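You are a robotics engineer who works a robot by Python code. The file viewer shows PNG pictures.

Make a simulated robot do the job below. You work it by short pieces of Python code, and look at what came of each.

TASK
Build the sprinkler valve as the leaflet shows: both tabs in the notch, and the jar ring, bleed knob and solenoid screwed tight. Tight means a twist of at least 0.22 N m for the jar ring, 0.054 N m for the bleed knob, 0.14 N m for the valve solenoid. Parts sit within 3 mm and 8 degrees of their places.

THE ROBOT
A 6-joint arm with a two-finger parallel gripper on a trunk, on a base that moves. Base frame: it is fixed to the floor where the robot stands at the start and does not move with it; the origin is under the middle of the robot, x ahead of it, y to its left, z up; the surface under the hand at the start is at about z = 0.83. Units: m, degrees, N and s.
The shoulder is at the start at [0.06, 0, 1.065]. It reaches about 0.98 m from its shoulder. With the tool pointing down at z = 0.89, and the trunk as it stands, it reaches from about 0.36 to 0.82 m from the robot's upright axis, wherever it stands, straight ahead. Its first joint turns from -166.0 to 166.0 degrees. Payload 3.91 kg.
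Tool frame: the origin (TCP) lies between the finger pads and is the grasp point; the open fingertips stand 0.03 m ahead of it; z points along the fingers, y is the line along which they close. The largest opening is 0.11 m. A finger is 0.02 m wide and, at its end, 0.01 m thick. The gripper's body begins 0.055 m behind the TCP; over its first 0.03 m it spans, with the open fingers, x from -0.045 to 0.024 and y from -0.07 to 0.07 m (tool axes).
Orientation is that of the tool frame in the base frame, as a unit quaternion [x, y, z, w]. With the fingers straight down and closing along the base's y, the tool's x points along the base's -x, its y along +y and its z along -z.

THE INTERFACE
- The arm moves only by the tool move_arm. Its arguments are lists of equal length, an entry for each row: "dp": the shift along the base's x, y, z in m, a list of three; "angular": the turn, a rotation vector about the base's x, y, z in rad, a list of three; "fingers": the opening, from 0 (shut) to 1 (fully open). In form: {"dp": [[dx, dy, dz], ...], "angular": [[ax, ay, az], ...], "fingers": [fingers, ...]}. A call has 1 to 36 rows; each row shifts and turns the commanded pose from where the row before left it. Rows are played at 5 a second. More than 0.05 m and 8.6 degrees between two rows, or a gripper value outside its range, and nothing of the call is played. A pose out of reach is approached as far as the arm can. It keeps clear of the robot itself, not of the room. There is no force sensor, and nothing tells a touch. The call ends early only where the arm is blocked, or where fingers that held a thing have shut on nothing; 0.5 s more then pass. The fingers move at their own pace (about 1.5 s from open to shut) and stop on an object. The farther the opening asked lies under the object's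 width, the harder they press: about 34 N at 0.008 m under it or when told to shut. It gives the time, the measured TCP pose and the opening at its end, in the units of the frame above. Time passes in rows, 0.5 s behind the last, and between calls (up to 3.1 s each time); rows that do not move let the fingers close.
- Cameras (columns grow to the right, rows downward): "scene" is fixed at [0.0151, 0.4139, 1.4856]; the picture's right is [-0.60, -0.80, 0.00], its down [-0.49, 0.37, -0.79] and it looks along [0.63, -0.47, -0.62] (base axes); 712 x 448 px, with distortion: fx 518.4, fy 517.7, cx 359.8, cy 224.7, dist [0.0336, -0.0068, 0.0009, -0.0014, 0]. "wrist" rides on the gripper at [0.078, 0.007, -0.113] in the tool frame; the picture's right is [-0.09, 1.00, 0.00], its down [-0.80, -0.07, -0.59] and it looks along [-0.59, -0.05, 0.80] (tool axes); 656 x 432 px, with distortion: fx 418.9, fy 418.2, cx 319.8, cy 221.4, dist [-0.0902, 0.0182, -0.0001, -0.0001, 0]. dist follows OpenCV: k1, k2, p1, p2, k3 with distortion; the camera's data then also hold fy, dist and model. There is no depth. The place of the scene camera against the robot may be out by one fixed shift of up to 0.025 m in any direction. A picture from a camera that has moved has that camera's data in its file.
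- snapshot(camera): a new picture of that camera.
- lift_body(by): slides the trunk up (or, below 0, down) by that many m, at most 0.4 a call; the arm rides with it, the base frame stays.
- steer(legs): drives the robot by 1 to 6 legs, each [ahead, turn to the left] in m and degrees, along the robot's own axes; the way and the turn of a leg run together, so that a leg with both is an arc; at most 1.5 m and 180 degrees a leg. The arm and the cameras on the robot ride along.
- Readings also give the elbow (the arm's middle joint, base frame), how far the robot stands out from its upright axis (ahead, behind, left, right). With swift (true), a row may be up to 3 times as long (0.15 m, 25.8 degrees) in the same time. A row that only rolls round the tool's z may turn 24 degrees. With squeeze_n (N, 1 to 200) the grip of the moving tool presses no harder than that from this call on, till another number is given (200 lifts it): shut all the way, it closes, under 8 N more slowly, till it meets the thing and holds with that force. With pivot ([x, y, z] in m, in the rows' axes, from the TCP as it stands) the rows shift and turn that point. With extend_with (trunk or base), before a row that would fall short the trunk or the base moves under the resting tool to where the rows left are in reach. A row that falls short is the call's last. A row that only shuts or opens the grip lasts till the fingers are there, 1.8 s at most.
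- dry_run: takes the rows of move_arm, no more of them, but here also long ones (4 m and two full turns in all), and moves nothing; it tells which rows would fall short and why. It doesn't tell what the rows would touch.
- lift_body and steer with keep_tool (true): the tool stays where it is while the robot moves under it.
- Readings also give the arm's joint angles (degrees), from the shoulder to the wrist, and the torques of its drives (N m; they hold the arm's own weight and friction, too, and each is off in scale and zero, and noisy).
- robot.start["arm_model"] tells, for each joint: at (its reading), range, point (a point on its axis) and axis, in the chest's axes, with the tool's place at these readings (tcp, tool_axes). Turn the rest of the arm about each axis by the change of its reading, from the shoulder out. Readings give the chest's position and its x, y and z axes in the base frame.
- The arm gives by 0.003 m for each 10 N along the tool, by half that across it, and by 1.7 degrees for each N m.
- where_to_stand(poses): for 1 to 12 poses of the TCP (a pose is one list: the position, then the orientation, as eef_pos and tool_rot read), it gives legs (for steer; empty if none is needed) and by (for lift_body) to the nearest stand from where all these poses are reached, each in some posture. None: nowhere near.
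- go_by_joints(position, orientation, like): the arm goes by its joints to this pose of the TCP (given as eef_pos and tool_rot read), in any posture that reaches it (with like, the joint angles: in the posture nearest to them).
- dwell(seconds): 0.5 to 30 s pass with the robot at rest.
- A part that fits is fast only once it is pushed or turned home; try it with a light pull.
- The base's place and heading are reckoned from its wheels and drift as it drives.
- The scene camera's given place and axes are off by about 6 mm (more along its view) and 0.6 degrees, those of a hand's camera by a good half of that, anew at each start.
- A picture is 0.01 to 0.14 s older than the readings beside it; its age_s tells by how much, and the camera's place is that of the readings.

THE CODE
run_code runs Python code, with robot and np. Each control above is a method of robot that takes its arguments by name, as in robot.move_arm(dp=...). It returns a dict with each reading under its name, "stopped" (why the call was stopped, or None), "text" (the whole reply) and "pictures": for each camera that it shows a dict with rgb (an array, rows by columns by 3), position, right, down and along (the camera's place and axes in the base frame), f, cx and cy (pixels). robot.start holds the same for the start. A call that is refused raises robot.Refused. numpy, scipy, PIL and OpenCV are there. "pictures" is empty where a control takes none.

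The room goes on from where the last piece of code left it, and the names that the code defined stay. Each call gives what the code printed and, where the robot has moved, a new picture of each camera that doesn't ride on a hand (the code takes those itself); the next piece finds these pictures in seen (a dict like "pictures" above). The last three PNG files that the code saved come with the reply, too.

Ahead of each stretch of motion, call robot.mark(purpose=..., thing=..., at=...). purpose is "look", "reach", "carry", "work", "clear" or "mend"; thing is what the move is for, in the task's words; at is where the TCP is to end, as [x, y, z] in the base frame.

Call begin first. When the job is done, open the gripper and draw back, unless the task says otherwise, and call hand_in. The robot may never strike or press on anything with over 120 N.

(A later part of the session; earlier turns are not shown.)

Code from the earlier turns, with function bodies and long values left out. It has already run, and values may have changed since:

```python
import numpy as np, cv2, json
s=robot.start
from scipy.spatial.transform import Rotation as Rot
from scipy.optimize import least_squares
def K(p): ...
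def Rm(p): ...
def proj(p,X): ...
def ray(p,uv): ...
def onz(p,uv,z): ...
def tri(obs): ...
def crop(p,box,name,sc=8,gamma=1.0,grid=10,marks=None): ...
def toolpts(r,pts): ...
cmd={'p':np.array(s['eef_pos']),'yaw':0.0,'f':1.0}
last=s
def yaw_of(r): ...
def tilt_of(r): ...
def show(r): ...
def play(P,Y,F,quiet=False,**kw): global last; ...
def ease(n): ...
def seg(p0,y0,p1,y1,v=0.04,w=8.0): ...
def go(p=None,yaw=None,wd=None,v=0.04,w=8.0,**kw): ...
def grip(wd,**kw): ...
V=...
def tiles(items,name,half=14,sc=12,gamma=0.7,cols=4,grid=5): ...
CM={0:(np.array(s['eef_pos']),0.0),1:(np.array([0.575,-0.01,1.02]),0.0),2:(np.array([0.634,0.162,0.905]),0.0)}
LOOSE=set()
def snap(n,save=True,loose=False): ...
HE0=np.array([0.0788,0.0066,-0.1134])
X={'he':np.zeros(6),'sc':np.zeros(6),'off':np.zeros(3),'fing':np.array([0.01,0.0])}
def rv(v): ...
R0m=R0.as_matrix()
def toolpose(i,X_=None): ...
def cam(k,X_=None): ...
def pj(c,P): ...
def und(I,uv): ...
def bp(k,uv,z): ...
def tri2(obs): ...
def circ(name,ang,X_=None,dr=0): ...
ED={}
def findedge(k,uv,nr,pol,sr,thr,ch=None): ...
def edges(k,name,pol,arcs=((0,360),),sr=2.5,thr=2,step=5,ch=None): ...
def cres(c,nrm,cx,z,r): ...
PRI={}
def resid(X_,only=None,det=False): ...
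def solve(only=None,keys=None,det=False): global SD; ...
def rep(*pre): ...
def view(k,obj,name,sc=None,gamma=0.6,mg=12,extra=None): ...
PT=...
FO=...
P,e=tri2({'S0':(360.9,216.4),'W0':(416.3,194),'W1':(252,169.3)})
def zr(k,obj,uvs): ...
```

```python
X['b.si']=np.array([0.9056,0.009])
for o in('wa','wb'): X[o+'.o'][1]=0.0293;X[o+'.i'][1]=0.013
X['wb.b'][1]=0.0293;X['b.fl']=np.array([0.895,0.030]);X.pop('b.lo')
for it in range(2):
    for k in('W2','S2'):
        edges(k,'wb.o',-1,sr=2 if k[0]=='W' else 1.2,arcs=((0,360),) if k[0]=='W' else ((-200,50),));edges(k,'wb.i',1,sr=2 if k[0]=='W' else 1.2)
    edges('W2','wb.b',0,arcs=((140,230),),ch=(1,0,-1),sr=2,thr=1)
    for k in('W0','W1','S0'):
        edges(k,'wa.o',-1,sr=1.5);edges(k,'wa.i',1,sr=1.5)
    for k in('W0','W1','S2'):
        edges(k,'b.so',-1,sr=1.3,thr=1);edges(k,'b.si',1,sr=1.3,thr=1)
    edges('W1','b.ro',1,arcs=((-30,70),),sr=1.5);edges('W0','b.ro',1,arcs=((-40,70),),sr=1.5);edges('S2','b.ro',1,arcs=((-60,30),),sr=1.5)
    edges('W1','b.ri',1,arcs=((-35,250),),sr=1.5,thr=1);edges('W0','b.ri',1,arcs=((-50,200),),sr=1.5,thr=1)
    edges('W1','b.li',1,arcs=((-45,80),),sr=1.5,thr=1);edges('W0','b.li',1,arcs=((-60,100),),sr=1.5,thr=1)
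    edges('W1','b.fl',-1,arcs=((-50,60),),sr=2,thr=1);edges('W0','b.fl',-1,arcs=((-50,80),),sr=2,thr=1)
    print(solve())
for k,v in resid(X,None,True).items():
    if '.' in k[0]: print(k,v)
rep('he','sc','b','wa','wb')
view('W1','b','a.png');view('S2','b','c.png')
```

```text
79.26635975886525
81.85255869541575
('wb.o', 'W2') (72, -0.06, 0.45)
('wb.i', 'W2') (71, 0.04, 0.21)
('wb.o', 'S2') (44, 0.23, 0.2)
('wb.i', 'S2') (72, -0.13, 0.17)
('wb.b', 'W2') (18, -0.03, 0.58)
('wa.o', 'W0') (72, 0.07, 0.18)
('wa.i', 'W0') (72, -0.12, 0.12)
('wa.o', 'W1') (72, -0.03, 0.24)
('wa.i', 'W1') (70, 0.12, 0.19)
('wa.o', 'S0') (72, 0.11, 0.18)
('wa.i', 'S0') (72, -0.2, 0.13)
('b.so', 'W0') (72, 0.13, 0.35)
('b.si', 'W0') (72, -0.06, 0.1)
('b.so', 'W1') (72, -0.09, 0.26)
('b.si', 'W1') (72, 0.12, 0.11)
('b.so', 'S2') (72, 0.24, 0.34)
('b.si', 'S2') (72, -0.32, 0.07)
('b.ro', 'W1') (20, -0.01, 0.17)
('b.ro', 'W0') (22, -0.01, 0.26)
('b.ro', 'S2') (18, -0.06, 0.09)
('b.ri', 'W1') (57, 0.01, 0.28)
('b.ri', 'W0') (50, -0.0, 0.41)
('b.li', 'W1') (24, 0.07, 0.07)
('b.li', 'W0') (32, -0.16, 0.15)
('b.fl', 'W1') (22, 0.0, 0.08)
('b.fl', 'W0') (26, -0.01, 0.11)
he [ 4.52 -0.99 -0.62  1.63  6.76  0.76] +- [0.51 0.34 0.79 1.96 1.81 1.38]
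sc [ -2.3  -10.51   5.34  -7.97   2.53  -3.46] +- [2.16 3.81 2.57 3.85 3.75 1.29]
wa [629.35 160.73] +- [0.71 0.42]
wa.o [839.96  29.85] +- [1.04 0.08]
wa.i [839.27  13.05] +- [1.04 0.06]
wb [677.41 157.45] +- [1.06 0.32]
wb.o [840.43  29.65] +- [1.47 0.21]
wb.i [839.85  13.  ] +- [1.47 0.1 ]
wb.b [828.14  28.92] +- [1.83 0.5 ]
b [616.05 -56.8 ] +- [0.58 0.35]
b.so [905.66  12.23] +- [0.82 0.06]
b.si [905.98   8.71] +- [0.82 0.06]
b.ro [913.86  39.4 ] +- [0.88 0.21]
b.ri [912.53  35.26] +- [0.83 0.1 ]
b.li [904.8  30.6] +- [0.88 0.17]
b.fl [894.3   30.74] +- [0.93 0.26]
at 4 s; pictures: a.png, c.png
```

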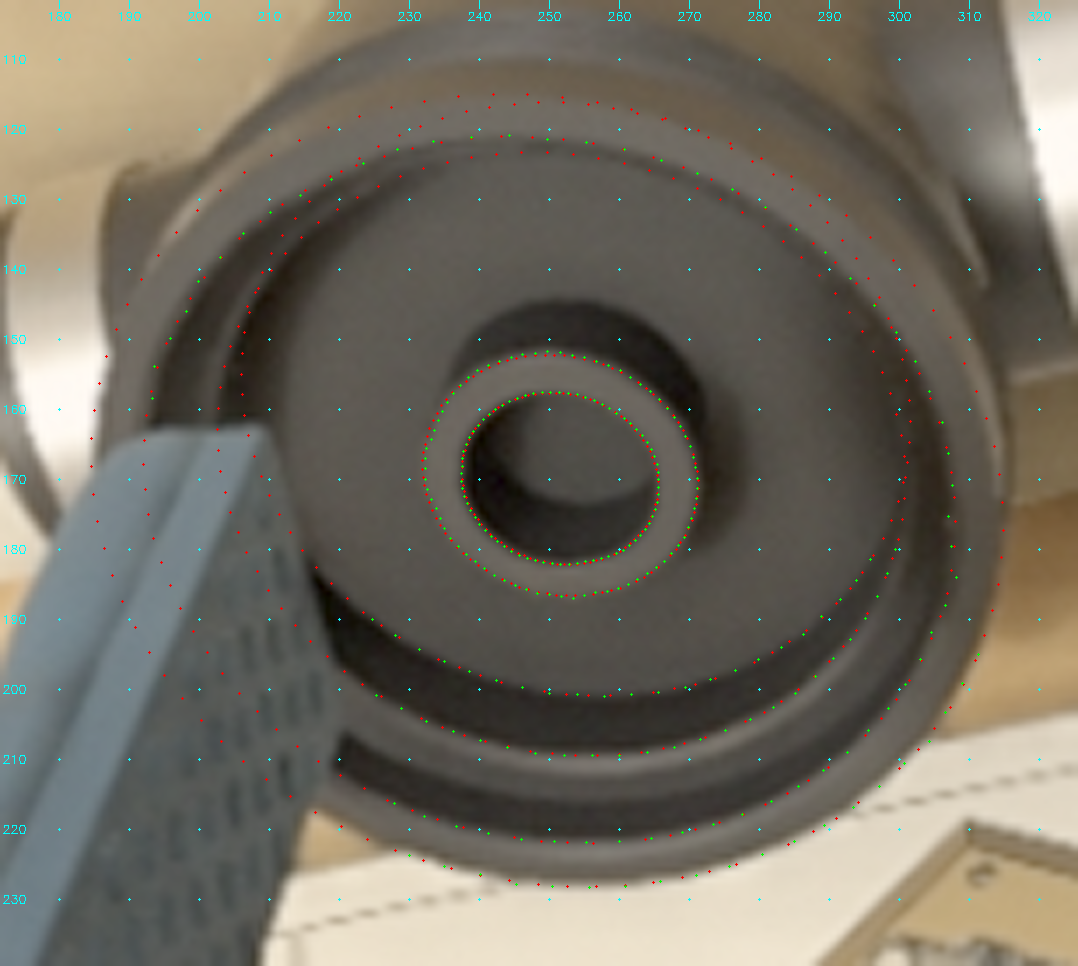

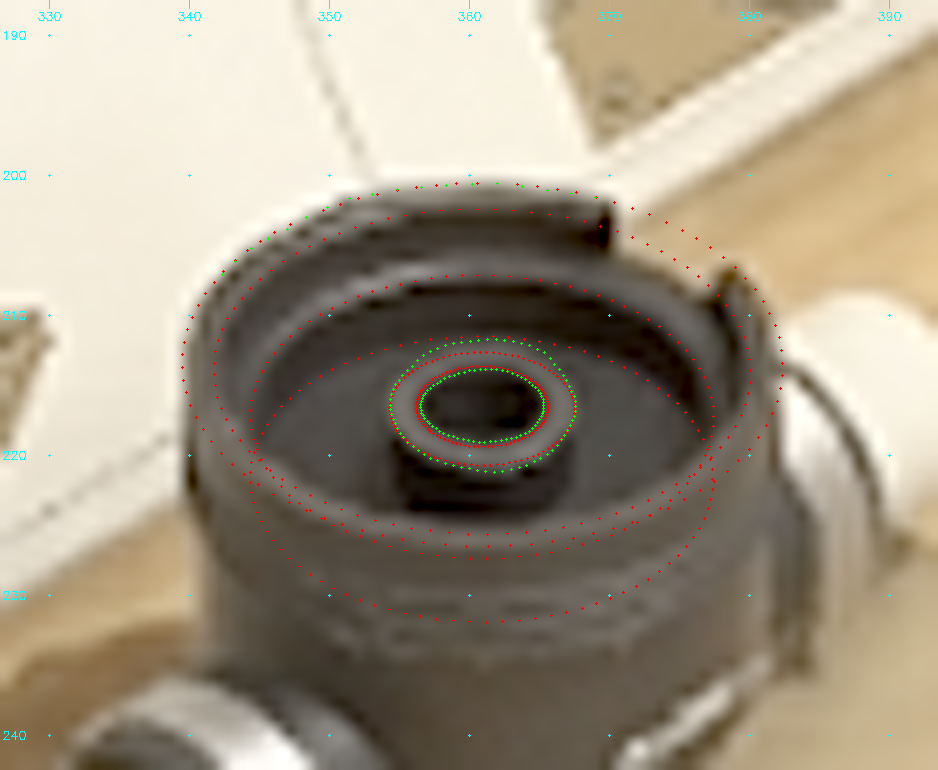

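```python
robot.mark(purpose="reach",thing="white support ring",at=[0.6772,0.1575,0.866])
go([0.6772,0.1575,0.866],yaw=-30,wd=0.078,v=0.02)
snap(3)
view('W3','wb','a.png',mg=40)
```

```text
t 5.8 pos [0.6754, 0.1568, 0.8679] err mm [-1.8 -0.7  1.9] yaw -30.13 (cmd -30.00) tilt [ 0.11 -0.03] w 0.0779 stopped None
   q [-14.3, 50.6, 0.0, 80.9, 0.0, 48.3, 44.3] tau [-1.0, -22.3, 0.34, -6.68, 0.01, 0.07, 0.05]
at 6 s; pictures: scene, w.png, a.png
```

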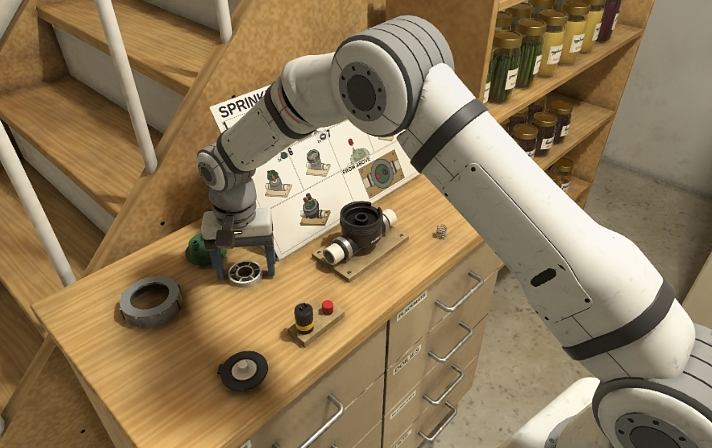

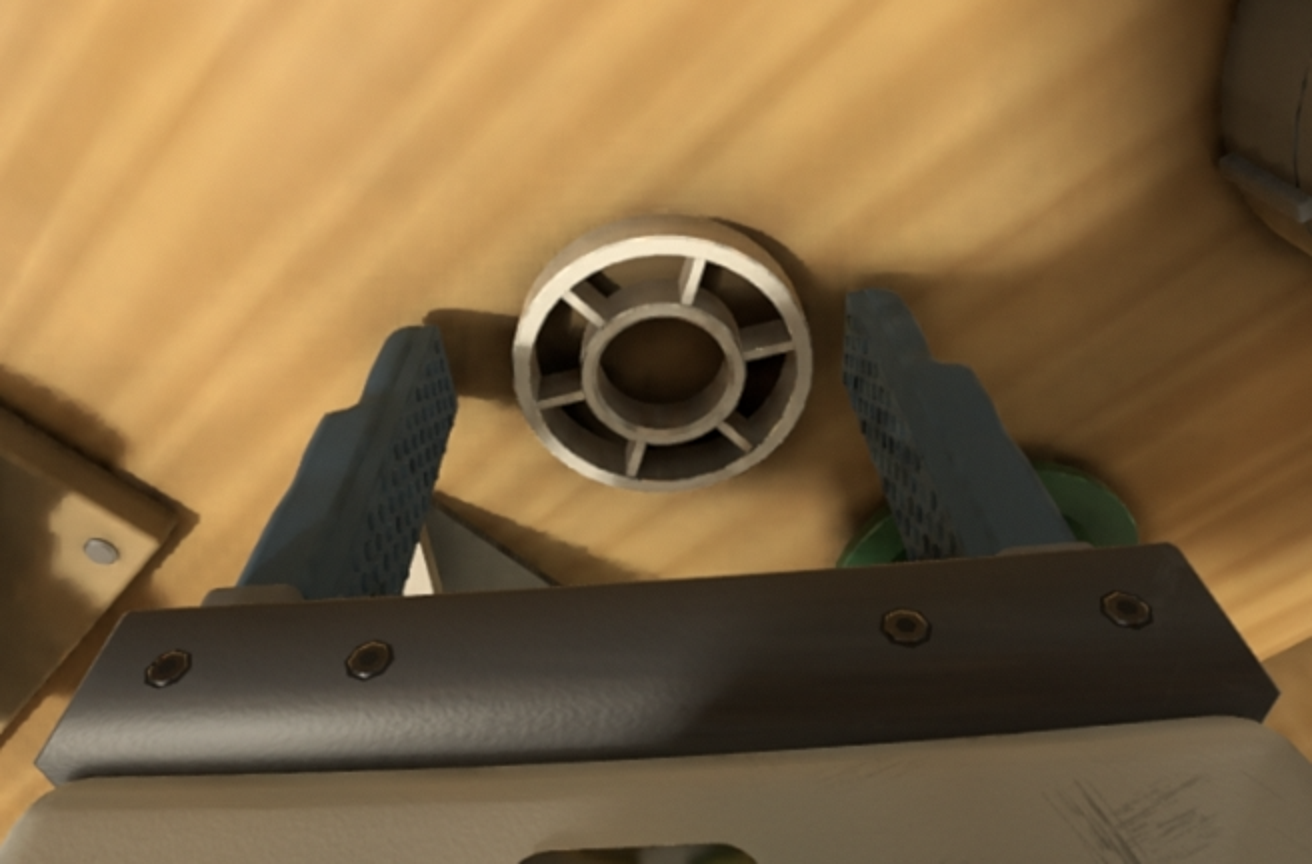

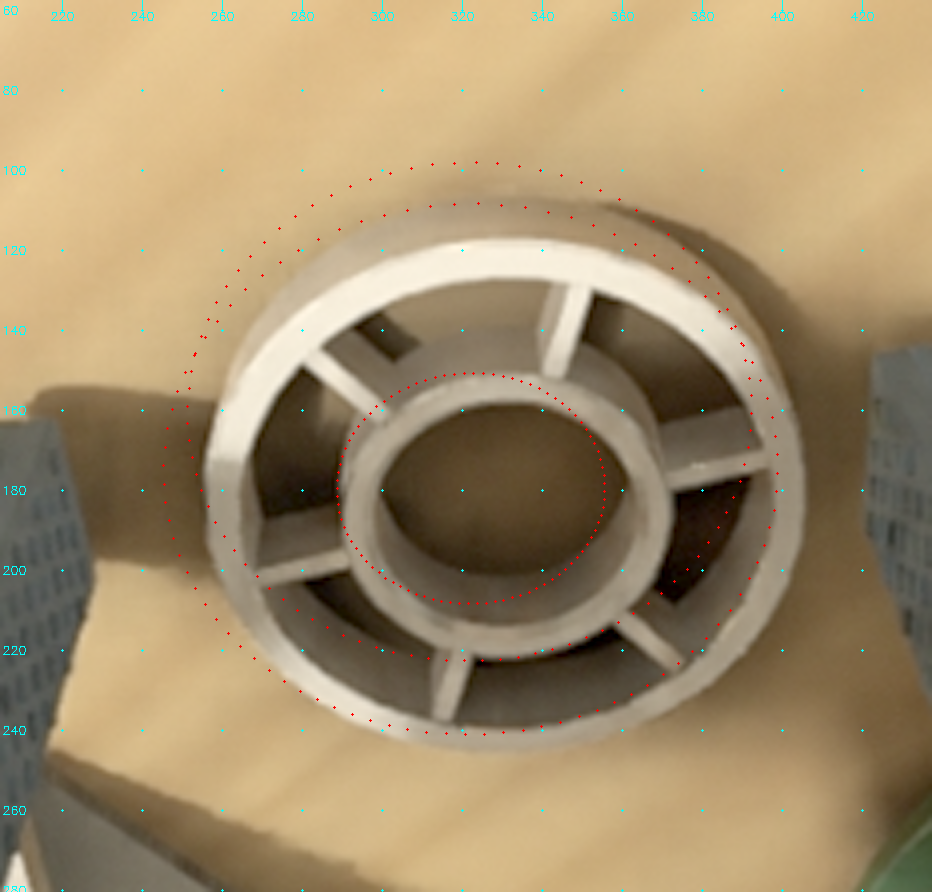

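```python
am=s['arm_model']
def fk(q):
    p=np.array(am['tcp']);R=np.array(am['tool_axes']).T
    for j in range(6,-1,-1):
        ax=np.array(am['axis'][j])
        if not ax.any(): continue
        M=rv(ax/np.linalg.norm(ax)*np.radians(q[j]-am['at'][j]));pt=np.array(am['point'][j]);p=pt+M@(p-pt);R=M@R
    return p,R
Q={0:s['joint angles'],1:[1.2, 23.8, 0.0, 102.7, -0.1, 53.5, -1.1],2:[-15.8, 42.5, 0.0, 90.2, -0.1, 47.3, 15.9],3:last['joint angles']}
for i in range(4):
    v=V['W%d'%i];Rt=Rot.from_quat(v['pose'][1])
    print(i,'read',np.round((v['pose'][0]-CM[i][0])*1e3,1),'fk',np.round((fk(Q[i])[0]+[0,0,1.065]-CM[i][0])*1e3,1),'cam',np.round((v['position']-Rt.apply(HE0)-CM[i][0])*1e3,1))
print(last['text'])
print(pj(cam('W3'),X['sBL']))
crop(V['S3'],(200,230,290,300),'a.png',12,0.7,marks=[pj(cam('S3'),toolpose(3)[0]+np.array([[sx*.01,sy*.039,.03] for sx in(-1,1) for sy in(-1,1)])@toolpose(3)[1].T),pj(cam('S3'),circ('wb.o',np.arange(0,360,10.)))])
tiles([('W3',(50,275)),('W3',(218.5,162)),('W3',(228.5,203)),('W3',(422.5,146)),('W3',(420.5,189))],'b.png')
```

```text
0 read [0. 0. 0.] fk [-0.1  0.1  1.1] cam [-0.1 -0.3  0.9]
1 read [ 1.1 -0.3  1.7] fk [ 0.7 -1.1  1.2] cam [ 1.5 -0.5  1.2]
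2 read [-0.7  0.7  0.8] fk [-0.9 -0.   1.4] cam [-2.1  0.6  1. ]
3 read [-1.8 -0.7  1.9] fk [-1.  -0.4  2. ] cam [ 0.9 -0.7  0.9]
clock: 5.8
eef_pos: [0.6754, 0.1568, 0.8679]
tool_rot: [0.26, 0.966, 0.0, 0.001]
width: 0.0779
joint angles: [-14.3, 50.6, 0.0, 80.9, 0.0, 48.3, 44.3]
joint torques: [-1.0, -22.3, 0.34, -6.68, 0.01, 0.07, 0.05]
elbow: [0.3832, 0.0839, 1.2892]
joints allow a turn about the tool's z of: [120.0, -210.0]
trunk travel left (down, up): [-0.49, 0.12]
robot x, y, heading: [0.0002, 0.0032, 0.2]
stands out: [0.73, 0.26, 0.263, 0.263]
chest position: [0.0004, -0.0002, 1.0636]
chest axes: [[1.0, 0.0, -0.0001], [0.0, 1.0, 0.0001], [0.0001, -0.0001, 1.0]]
[[ 47.9448 275.8534]]
at 6 s; pictures: a.png, b.png
```

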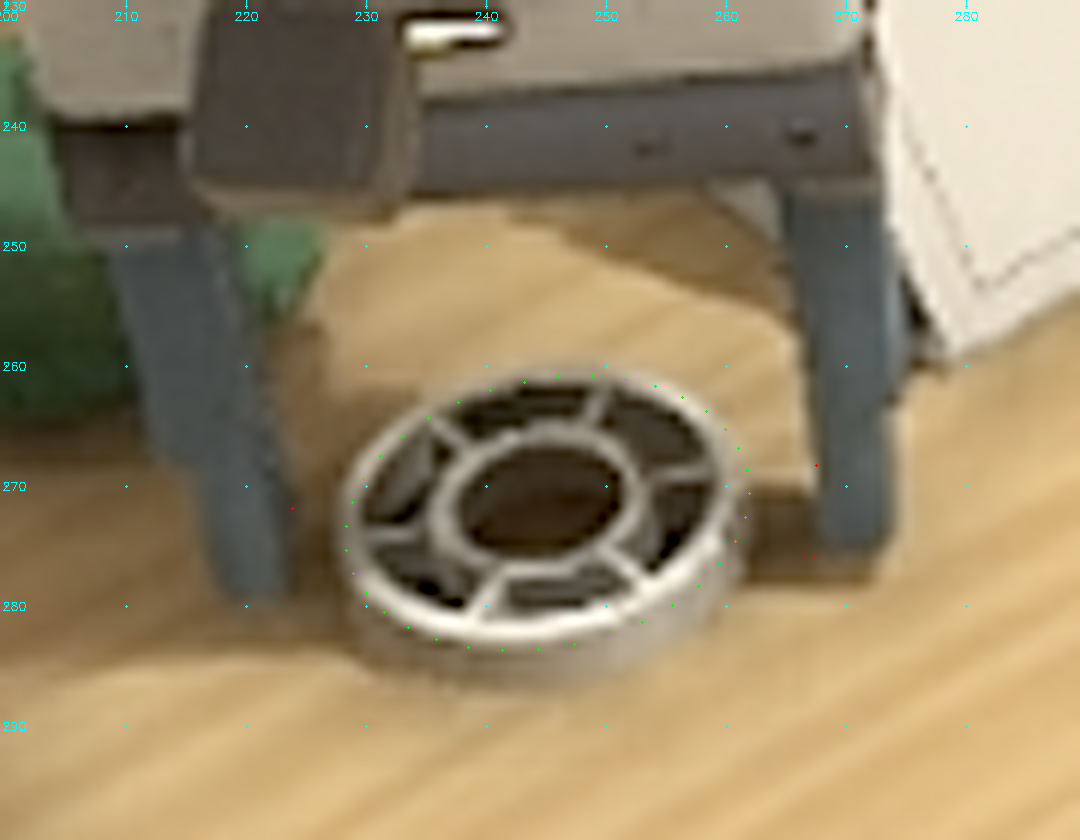

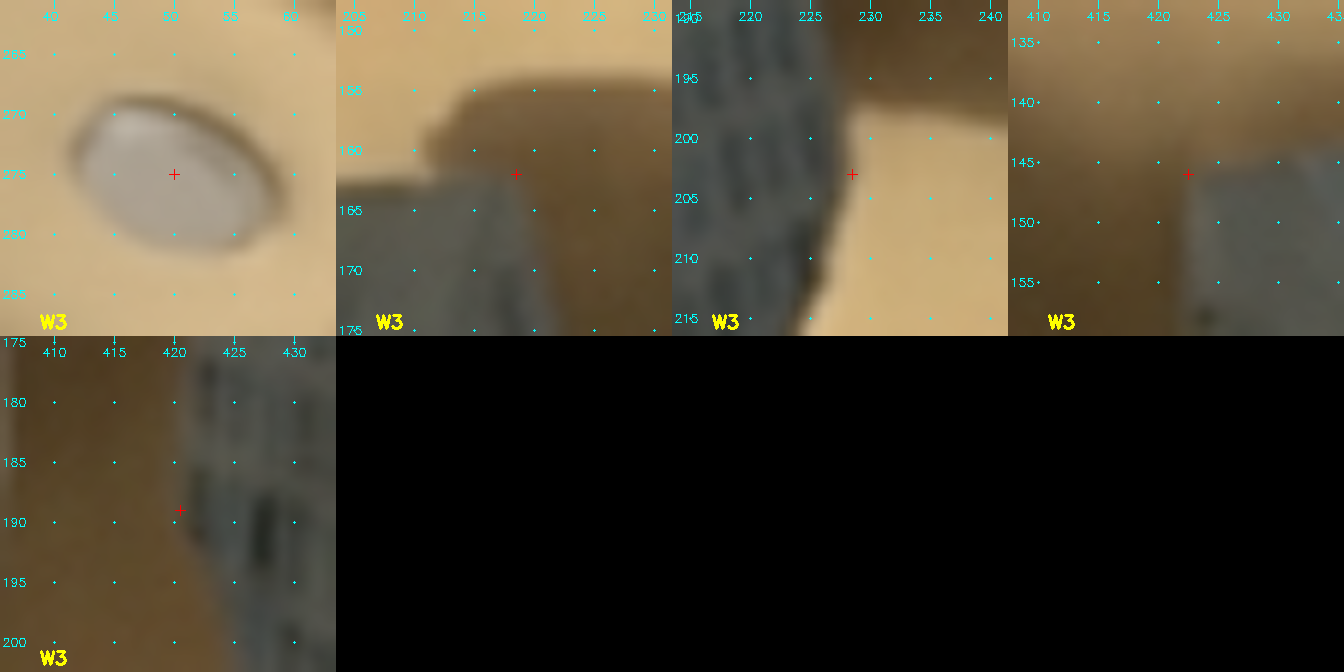

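```python
_snap2=snap
RD={}
def rd(i):
    v=V['W%d'%i];Rt=Rot.from_quat(v['pose'][1]);pf,Rf=fk(Q[i])
    Rc=rv([0,0,np.radians(CM[i][1])])@R0m
    a=v['pose'][0]-CM[i][0];b=pf+[0,0.0002,1.0647]-CM[i][0];c=v['position']-Rt.apply(HE0)-CM[i][0]
    RD[i]=np.r_[0.35*a+0.45*b+0.2*c,0.5*Rot.from_matrix(Rf@Rc.T).as_rotvec()+0.5*Rot.from_matrix(Rt.as_matrix()@Rc.T).as_rotvec()]
for i in range(4): rd(i)
def snap(n,save=True,loose=False):
    _snap2(n,save,loose);Q[n]=last['joint angles'];rd(n);X['e%d'%n]=RD[n]-np.r_[X['off'],0,0,0]
    print('view',n,'pose-cmd mm',np.round(X['e%d'%n][:3]*1e3,1),'deg',np.round(np.degrees(X['e%d'%n][3:]),2),'chest z',last['chest position'][2])
def resid(X_,only=None,det=False):
    R=[];D={};C={}
    def gc(k):
        if k[0]=='S': k='S0'
        if k not in C: C[k]=cam(k,X_)
        return C[k]
    if only is None:
        R+= [X_['he']/np.r_[[.003]*3,[.006]*3],X_['sc']/np.r_[[.015]*3,[.011]*3],X_['off']/.002,(X_['fing']-[.01,0])/[.0005,.0005]]
        for i in CM:
            e=X_['e%d'%i];R+=[e/(np.r_[[.005]*3,[.02]*3] if i in LOOSE else np.r_[[.0007]*3,[.0015]*3]),(RD[i][:3]-X_['off']-e[:3])/.0005,(RD[i][3:]-e[3:])/.0015]
        for k,sx,sy,uv,sg in FO:
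            p,Rt=toolpose(int(k[1:]),X_);d=pj(gc(k),p+Rt@[sx*X_['fing'][0],sy*(V[k]['width']/2+X_['fing'][1]),0.03])[0]-uv;R.append(d/sg);D[('f',k,sx,sy)]=d
        for n,ob in PT.items():
            for k,uv in ob.items(): d=pj(gc(k),X_[n])[0]-uv;R.append(d/0.35);D[(n,k)]=d
    for (k,n),(e,nr) in ED.items():
        if only is not None and n.split('.')[0] not in only: continue
        d=cres(gc(k),nr,X_[n.split('.')[0]],*X_[n])
        if det: D[(n,k)]=(len(d),round(float(np.median(d)),2),round(float(d.std()),2))
        d=np.sign(d)*np.sqrt(2*(np.sqrt(1+(d/0.4)**2)-1))*0.4
        R.append(d/0.25*min(1,np.sqrt(8/len(d))))
    for n,(m,sg) in PRI.items(): R.append((X_[n]-m)/sg)
    return D if det else np.concatenate(R)
def edges(k,name,pol,arcs=((0,360),),sr=2.5,thr=2,step=5,ch=None,sh=(0,0)):
    ang=np.concatenate([np.arange(a,b,step) for a,b in arcs]).astype(float);c=cam(k)
    uv=pj(c,circ(name,ang));t=pj(c,circ(name,ang+0.5))-uv;t/=np.linalg.norm(t,axis=1,keepdims=True)
    n=np.c_[t[:,1],-t[:,0]];n*=np.sign(((pj(c,circ(name,ang,dr=1e-4))-uv)*n).sum(1))[:,None]
    e=findedge(k,uv+sh,n,pol,sr,thr,ch)
    if len(e)>2: ED[(k,name)]=(e,und(c[2],e))
    else: ED.pop((k,name),None)
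    return len(e)
def det(*ks):
    for k,v in resid(X,None,True).items():
        if any(a in k for a in ks): print(k,np.round(v,2))
PT['sBL']['W3']=(49.8,275.4);PT['wc2']['W3']=(331,187);PT.pop('wc');X.pop('wc')
FO+=[('W3',1,-1,(218.7,161.8),.6),('W3',-1,-1,(228.6,203),.6),('W3',1,1,(422.7,146),.6)]
solve();PT.pop('wc2');X.pop('wc2')
for it in range(2):
    edges('W3','wb.o',0,ch=(-1,0,1.5),sr=3);edges('W3','wb.i',1,sr=3);edges('W3','wb.b',1,arcs=((130,200),),ch=(1,0,-1),sr=3,thr=1);edges('W2','wb.o',0,ch=(-1,0,1.5),sr=2)
    print(solve())
det('W3','W2');rep('he','sc','off','b','wb','wa','e0','e1','e2','e3');view('W3','wb','a.png')
```

```text
233.64605166821894
199.15487310656363
('f', 'W3', 1, -1) [ 0.02 -0.06]
('f', 'W3', -1, -1) [ 0.64 -0.01]
('f', 'W3', 1, 1) [ 0.15 -0.32]
('sBL', 'W2') [ 0.12 -1.54]
('sBL', 'W3') [0.39 1.35]
('lfA', 'W2') [-0.05 -0.29]
('wb.o', 'W2') [72.   -0.04  0.38]
('wb.i', 'W2') [71.   -0.03  0.24]
('wb.b', 'W2') [18.   -0.03  0.58]
('wb.o', 'W3') [47.    0.05  1.33]
('wb.i', 'W3') [44.    0.11  1.21]
('wb.b', 'W3') [ 5.   -0.1   0.17]
he [ 5.2  -0.8  -0.36 -2.81  6.39 -1.4 ] +- [0.48 0.33 0.72 1.75 1.78 1.25]
sc [ -5.89 -11.38   4.57  -5.62  -1.08  -4.6 ] +- [2.05 3.63 2.36 3.51 3.43 1.26]
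off [-0.24 -0.14  1.05] +- [0.42 0.42 0.42]
e0 [-0.07  0.16 -0.11 -0.05  0.28  0.82] +- [0.46 0.46 0.46 0.86 0.94 0.82]
e1 [ 0.76 -0.19 -0.33 -0.32  0.79  1.3 ] +- [0.4  0.4  0.41 0.86 0.95 0.85]
e2 [ 0.65 -0.16  0.47  1.86 -1.64 -3.82] +- [0.4  0.4  0.41 0.98 1.02 0.94]
wa [630.25 161.12] +- [0.68 0.49]
wa.o [838.92  29.92] +- [0.95 0.08]
wa.i [838.22  13.09] +- [0.95 0.06]
wb [683.3  156.69] +- [0.67 0.43]
wb.o [834.76  30.77] +- [0.97 0.14]
wb.i [834.09  13.5 ] +- [0.97 0.07]
wb.b [820.51  29.36] +- [1.21 0.38]
b [617.03 -56.81] +- [0.58 0.47]
b.so [905.47  12.27] +- [0.77 0.06]
b.si [905.74   8.73] +- [0.77 0.05]
b.ro [913.75  39.43] +- [0.82 0.21]
b.ri [912.33  35.34] +- [0.78 0.1 ]
b.li [904.73  30.6 ] +- [0.82 0.17]
b.fl [894.29  30.73] +- [0.87 0.25]
e3 [-1.37  0.19  0.09 -1.81 -0.09  2.63] +- [0.41 0.42 0.41 1.   1.03 0.98]
at 6 s; pictures: a.png
```

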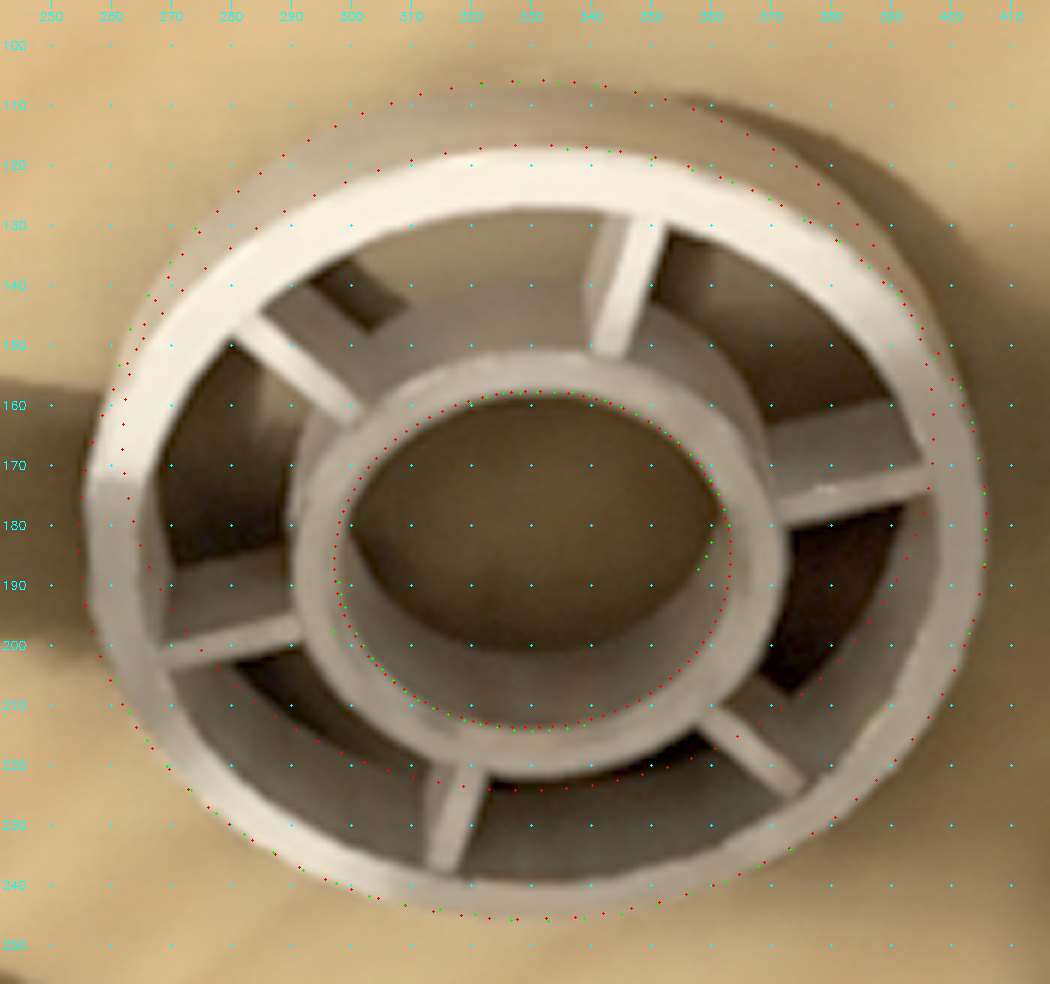

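```python
for k in list(ED):
    if k[0] in('W2','S2') and k[1].startswith('wb'): ED.pop(k)
PT['sBL']['W2']=(49.2,183.1)
X['wb']=bp('W3',(331,187),0.84)[:2];X['wb.o']=np.array([.84,.0297]);X['wb.i']=np.array([.8397,.013]);X['wb.b']=np.array([.829,.029]);X['wb.r']=np.array([.84,.0262])
ED.pop(('W3','wb.b'))
for it in range(2):
    edges('W3','wb.o',0,ch=(-1,0,1.5),sr=2.5,thr=1.5);edges('W3','wb.i',1,sr=1.5,arcs=((-110,30),(100,220)));edges('W3','wb.r',1,sr=2)
    edges('S3','wb.i',1,sr=1.5);edges('S3','wb.r',1,sr=1.5)
    print(solve())
det('W3','W2','S3');rep('he','sc','off','b','wb','wa','e0','e1','e2','e3');view('W3','wb','a.png')
print(toolpose(3)[0])
```

```text
93.13166077907458
91.64499335464095
('f', 'W3', 1, -1) [0.04 0.07]
('f', 'W3', -1, -1) [0.61 0.16]
('f', 'W3', 1, 1) [ 0.05 -0.45]
('sBL', 'W2') [ 0.  -0.1]
('sBL', 'W3') [0.02 0.12]
('lfA', 'W2') [0.   0.01]
('wb.o', 'W3') [72.    0.03  0.36]
('wb.i', 'W3') [52.    0.07  0.16]
('wb.r', 'W3') [72.   -0.03  0.3 ]
('wb.i', 'S3') [72.   -0.25  0.08]
('wb.r', 'S3') [72.    0.    0.11]
he [ 4.39 -1.29 -0.15  0.99  8.73  0.15] +- [0.48 0.32 0.72 1.83 1.74 1.25]
sc [ -4.58 -12.62   5.83  -7.95  -1.44  -2.35] +- [2.08 3.66 2.39 3.56 3.49 1.31]
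off [-0.24 -0.14  1.05] +- [0.42 0.42 0.42]
e0 [ 0.23  0.15 -0.15  0.05 -0.84 -0.  ] +- [0.46 0.46 0.46 0.87 0.94 0.83]
e1 [ 0.78 -0.2  -0.01  0.2   0.53  0.53] +- [0.4  0.4  0.42 0.86 0.95 0.85]
e2 [-0.54  0.43  0.02 -0.22 -0.07  0.21] +- [0.42 0.43 0.45 1.02 1.05 1.01]
wa [629.96 161.35] +- [0.69 0.48]
wa.o [839.69  29.88] +- [0.96 0.08]
wa.i [838.99  13.07] +- [0.96 0.06]
wb [681.88 157.88] +- [0.73 0.5 ]
wb.o [839.79  29.5 ] +- [1.1  0.19]
wb.i [839.16  13.  ] +- [1.1  0.09]
wb.b [829.  29.] +- [0.]
b [616.66 -56.39] +- [0.58 0.46]
b.so [905.66  12.22] +- [0.78 0.06]
b.si [905.93   8.69] +- [0.78 0.05]
b.ro [913.88  39.32] +- [0.83 0.21]
b.ri [912.54  35.18] +- [0.79 0.1 ]
b.li [904.76  30.56] +- [0.83 0.17]
b.fl [894.2   30.74] +- [0.88 0.26]
e3 [-0.49 -0.38  0.25 -0.11 -1.18 -0.32] +- [0.43 0.45 0.44 1.01 1.03 1.02]
wb.r [840.16  26.01] +- [1.09 0.16]
[0.6767 0.1571 0.8663]
at 6 s; pictures: a.png
```

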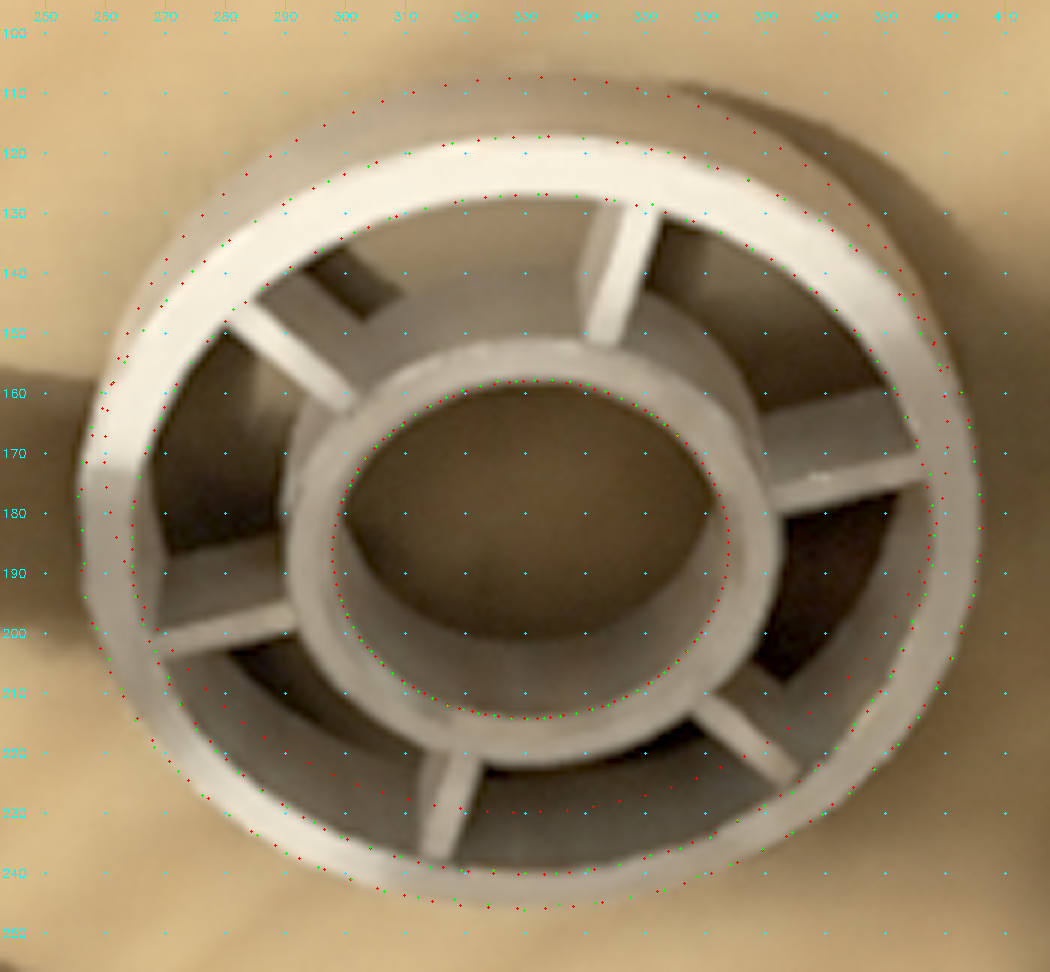

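```python
from scipy.interpolate import BSpline
def curve(pts,yaw=None,v=0.04,w=8.0,yr=(0,1)):
    # smooth B-spline from the commanded pose over control points; yaw turns over the stretch yr of the rows
    C=np.vstack([cmd['p'],pts]);k=min(2,len(C)-1);t=np.r_[[0]*k,np.linspace(0,1,len(C)-k+1),[1]*k]
    D=BSpline(t,C,k)(np.linspace(0,1,600));S=np.r_[0,np.cumsum(np.linalg.norm(np.diff(D,axis=0),axis=1))]
    yaw=cmd['yaw'] if yaw is None else yaw;n=3
    while True:
        u=(np.arange(n)+.5)/n;sp=np.minimum(np.minimum(u,1-u)*n/3.0,1);e=np.cumsum(sp)/sp.sum()
        a=np.clip((e-yr[0])/(yr[1]-yr[0]),0,1)
        if S[-1]*np.diff(np.r_[0,e]).max()<=v and abs(yaw-cmd['yaw'])*np.diff(np.r_[0,a]).max()<=w: break
        n+=1
    return np.c_[[np.interp(e*S[-1],S,D[:,i]) for i in range(3)]].T,cmd['yaw']+a*(yaw-cmd['yaw'])
def fly(pts,yaw=None,wd=None,v=0.04,w=8.0,yr=(0,1),wfrom=0,**kw):
    P,Y=curve(pts,yaw,v,w,yr);F=[cmd['f'] if (wd is None or i<wfrom) else wd/0.11 for i in range(len(P))]
    assert len(P)<=36,len(P)
    return play(P,Y,F,**kw)
g=np.array([0.6821,0.1581,0.866])
play([g,g],[-30,-30],[0.072/0.11,0.0],squeeze_n=18)
snap(4)
```

```text
t 7.2 pos [0.6815, 0.1569, 0.8678] err mm [-0.6 -1.2  1.8] yaw -30.13 (cmd -30.00) tilt [ 0.11 -0.03] w 0.0586 stopped None
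   q [-14.2, 51.3, 0.0, 79.6, 0.0, 48.9, 44.3] tau [-0.29, -22.26, 0.43, -6.51, -0.02, 0.1, 0.08]
view 4 pose-cmd mm [-0.4 -0.8  0.2] deg [ 0.01 -0.16 -0.12] chest z 1.0636
at 7 s; pictures: scene, w.png
```

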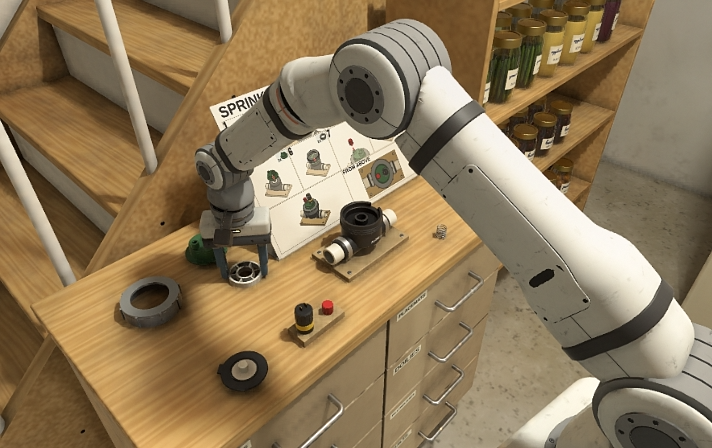

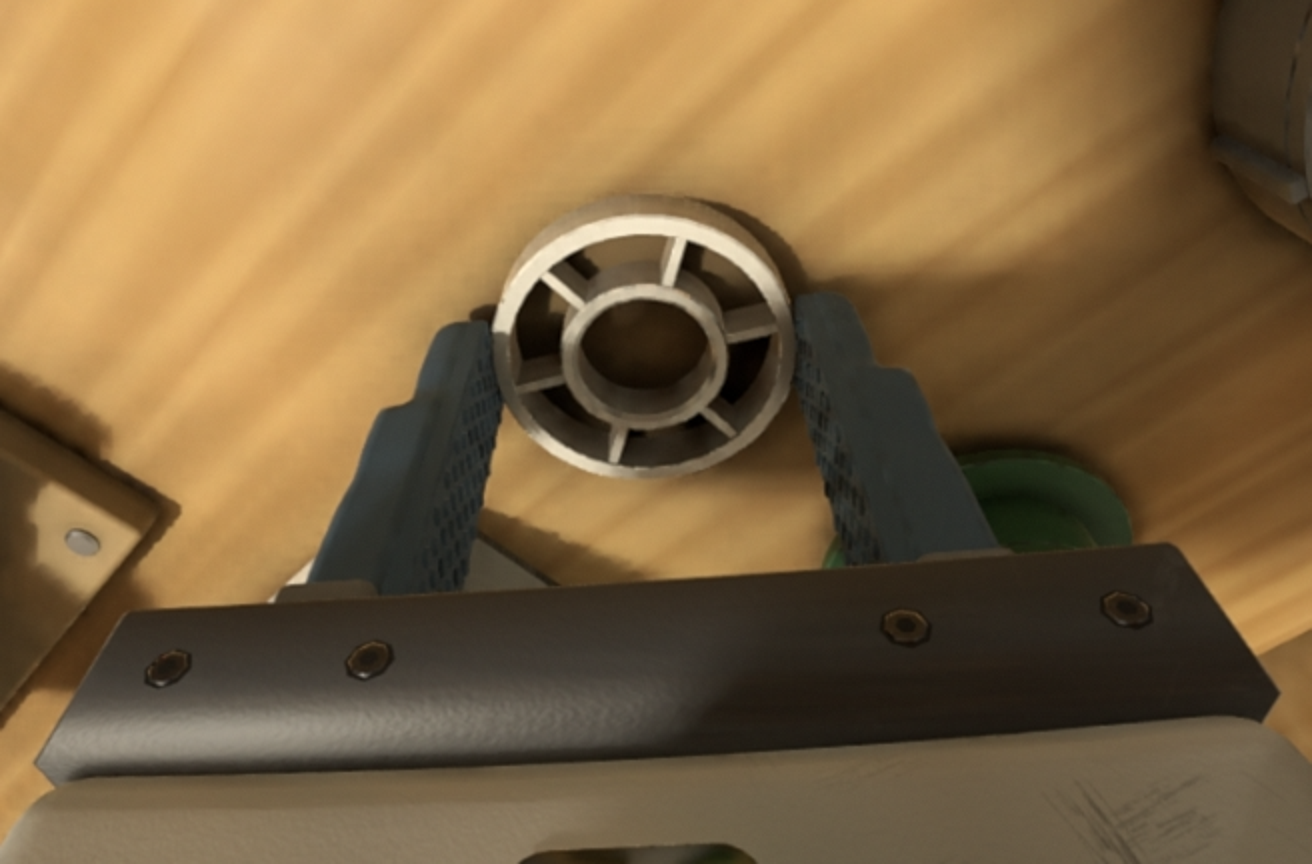

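```python
robot.mark(purpose="carry",thing="white support ring",at=[0.6167,-0.0564,0.9445])
fly([[0.678,0.158,0.93],[0.625,0.05,0.985],[0.6167,-0.0564,0.985],[0.6167,-0.0564,0.962]],v=0.035)
snap(5)
view('W5','b','a.png',mg=30)
```

```text
t 10.0 pos [0.618, -0.0576, 0.9634] err mm [ 1.3 -1.2  1.4] yaw -30.13 (cmd -30.00) tilt [ 0.11 -0.03] w 0.0586 stopped None
   q [5.9, 33.5, 0.0, 96.7, 0.0, 49.7, 24.2] tau [-1.16, -18.06, 0.49, -6.66, 0.0, -0.05, 0.06]
view 5 pose-cmd mm [ 0.9 -0.9 -0. ] deg [-0.02 -0.11 -0.12] chest z 1.0636
at 10 s; pictures: scene, w.png, a.png
```

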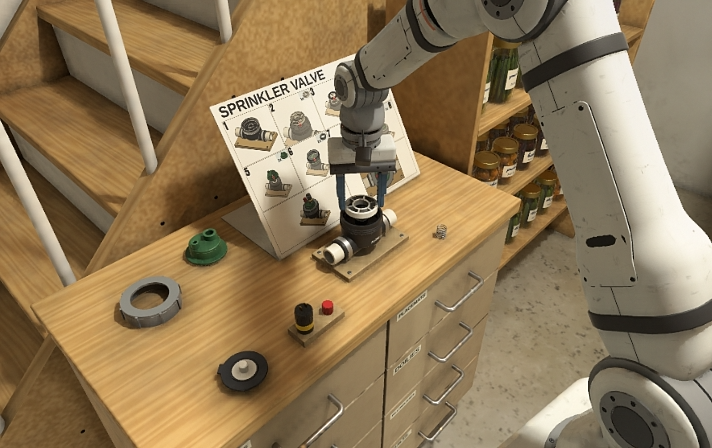

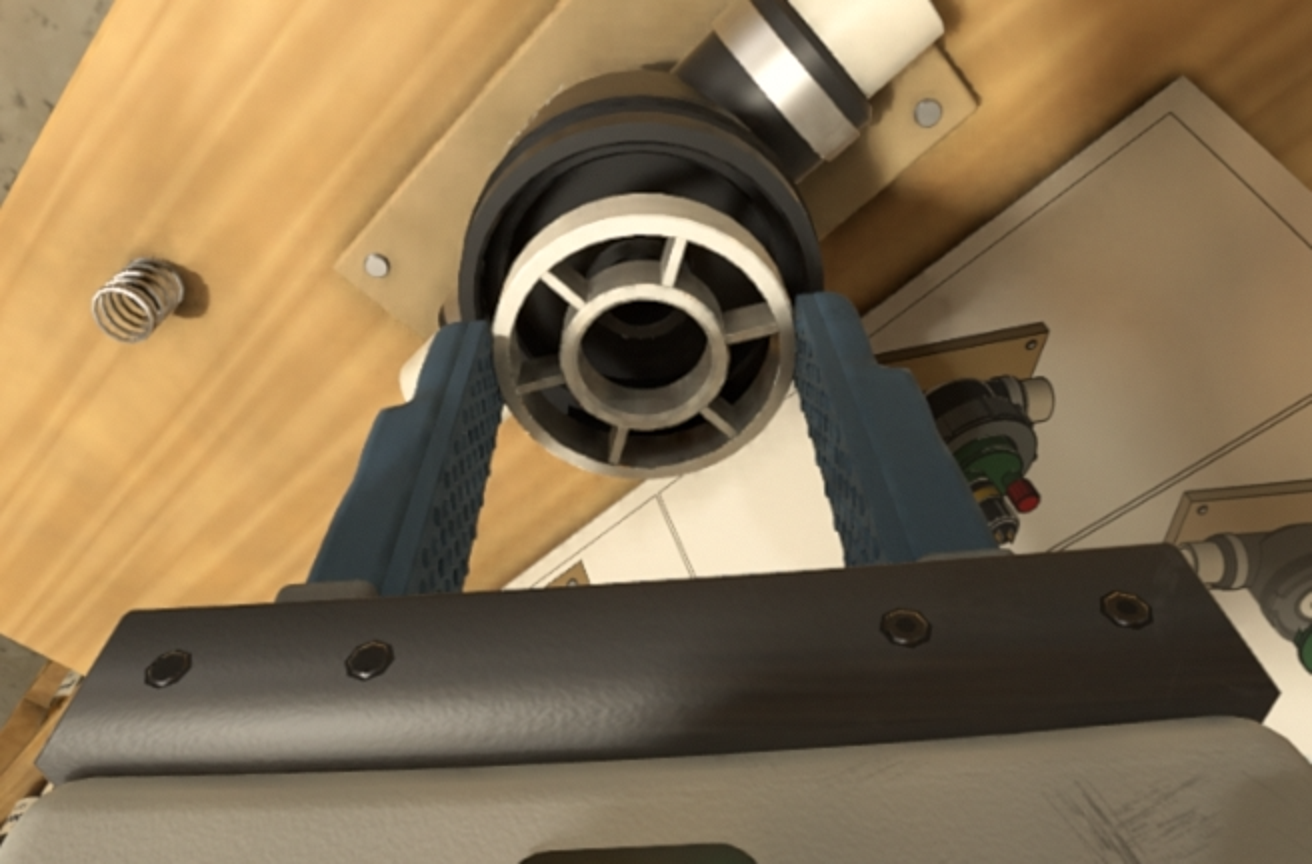

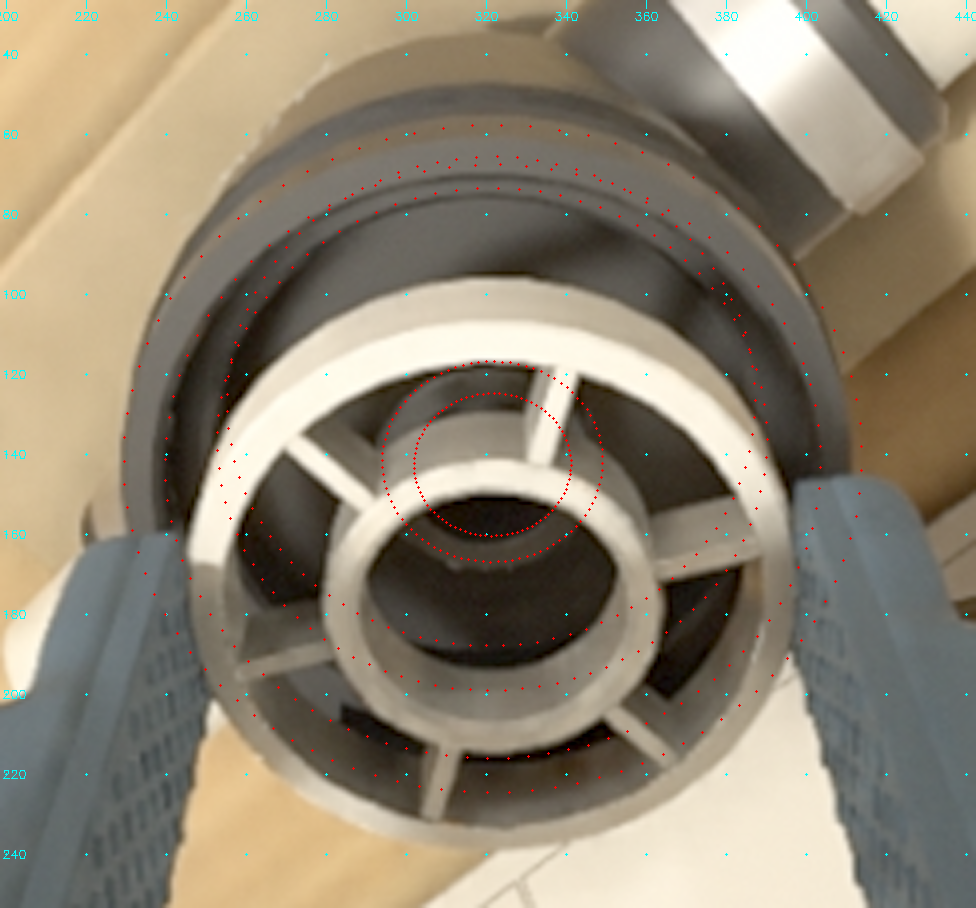

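```python
def screw(k,n,guess=None,R=9):
    # centre of a grey screw head on the tan board
    u=pj(cam(k),X[n])[0] if guess is None else np.array(guess,float)
    im=V[k]['rgb'].astype(float)
    for _ in range(3):
        x0,y0=int(round(u[0]))-R-3,int(round(u[1]))-R-3
        a=im[y0:y0+2*R+7,x0:x0+2*R+7];b=a[...,2]/(a[...,0]+1)
        lo=np.percentile(b,40);hi=np.percentile(b,97);w=np.clip((b-lo)/(hi-lo)*2.5-0.75,0,1)
        yy,xx=np.mgrid[y0:y0+a.shape[0],x0:x0+a.shape[1]];w*=np.hypot(xx-u[0],yy-u[1])<R+2
        u=np.array([(w*xx).sum(),(w*yy).sum()])/w.sum()
    return u
for n in('sFR','sBL'): PT[n]['W5']=screw('W5',n)
PT['sBL']['W4']=screw('W4','sBL')
tiles([('W5',PT['sFR']['W5']),('W5',PT['sBL']['W5']),('W4',PT['sBL']['W4']),('W5',(585.5,56)),('S0',(281.2,253.8)),('W5',(522,160.5))],'b.png')
solve()
X['h']=np.array([0.6175,-0.0573]);dz=0.962-0.866
for n in('o','i','r'): X['h.'+n]=X['wb.'+n]+[dz,0]
for it in range(2):
    edges('W5','b.ri',1,arcs=((75,235),),sr=2.5,thr=1);edges('W5','b.si',1,arcs=((-80,10),),sr=2,thr=1)
    edges('W5','h.o',-1,sr=2.5,arcs=((70,230),));edges('W5','h.i',1,sr=2,arcs=((-110,30),(100,220)));edges('W5','h.r',1,sr=2)
    edges('S5','h.i',1,sr=1.5);edges('S5','h.r',1,sr=1.5)
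    print(solve())
det('W5','S5','W4');rep('he','sc','b','h','wb','e5');view('W5','b','a.png')
print(toolpose(5)[0],'ring-body',(X['h']-X['b'])*1e3)
```

```text
159.2349541970835
146.30062599683797
('sFR', 'W5') [-0.19 -0.03]
('sBL', 'W5') [0.52 0.2 ]
('sBL', 'W4') [-0.03 -0.13]
('b.ri', 'W5') [32.    0.07  0.65]
('b.si', 'W5') [18.    0.01  0.11]
('h.o', 'W5') [31.   -0.01  0.52]
('h.i', 'W5') [52.    0.03  0.18]
('h.r', 'W5') [71.   -0.04  0.37]
('h.i', 'S5') [72.   -0.24  0.12]
('h.r', 'S5') [65.    0.17  0.38]
he [ 4.56 -1.15 -0.22  0.33  7.92  0.78] +- [0.46 0.29 0.67 1.58 1.59 1.12]
sc [ -4.52 -12.     6.1   -7.84  -0.85  -2.21] +- [2.   3.48 2.28 3.35 3.32 1.24]
wb [681.81 157.98] +- [0.68 0.46]
wb.o [840.05  29.49] +- [1.04 0.19]
wb.i [839.42  13.  ] +- [1.04 0.09]
wb.b [829.  29.] +- [0.]
b [616.6  -56.49] +- [0.47 0.38]
b.so [905.88  12.23] +- [0.71 0.06]
b.si [906.18   8.71] +- [0.71 0.05]
b.ro [914.08  39.35] +- [0.77 0.2 ]
b.ri [912.8   35.28] +- [0.72 0.09]
b.li [905.01  30.57] +- [0.77 0.17]
b.fl [894.48  30.74] +- [0.82 0.26]
wb.r [840.41  26.  ] +- [1.03 0.16]
e5 [ 0.86 -0.05 -0.34  0.5  -1.47 -1.5 ] +- [0.34 0.35 0.38 0.97 0.98 0.99]
h [617.2  -56.23] +- [0.49 0.4 ]
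h.o [935.88  29.49] +- [0.76 0.15]
h.i [935.46  12.92] +- [0.71 0.07]
h.r [936.35  25.94] +- [0.71 0.12]
[ 0.6176 -0.0564  0.9617] ring-body [0.595  0.2648]
at 10 s; pictures: b.png, a.png
```

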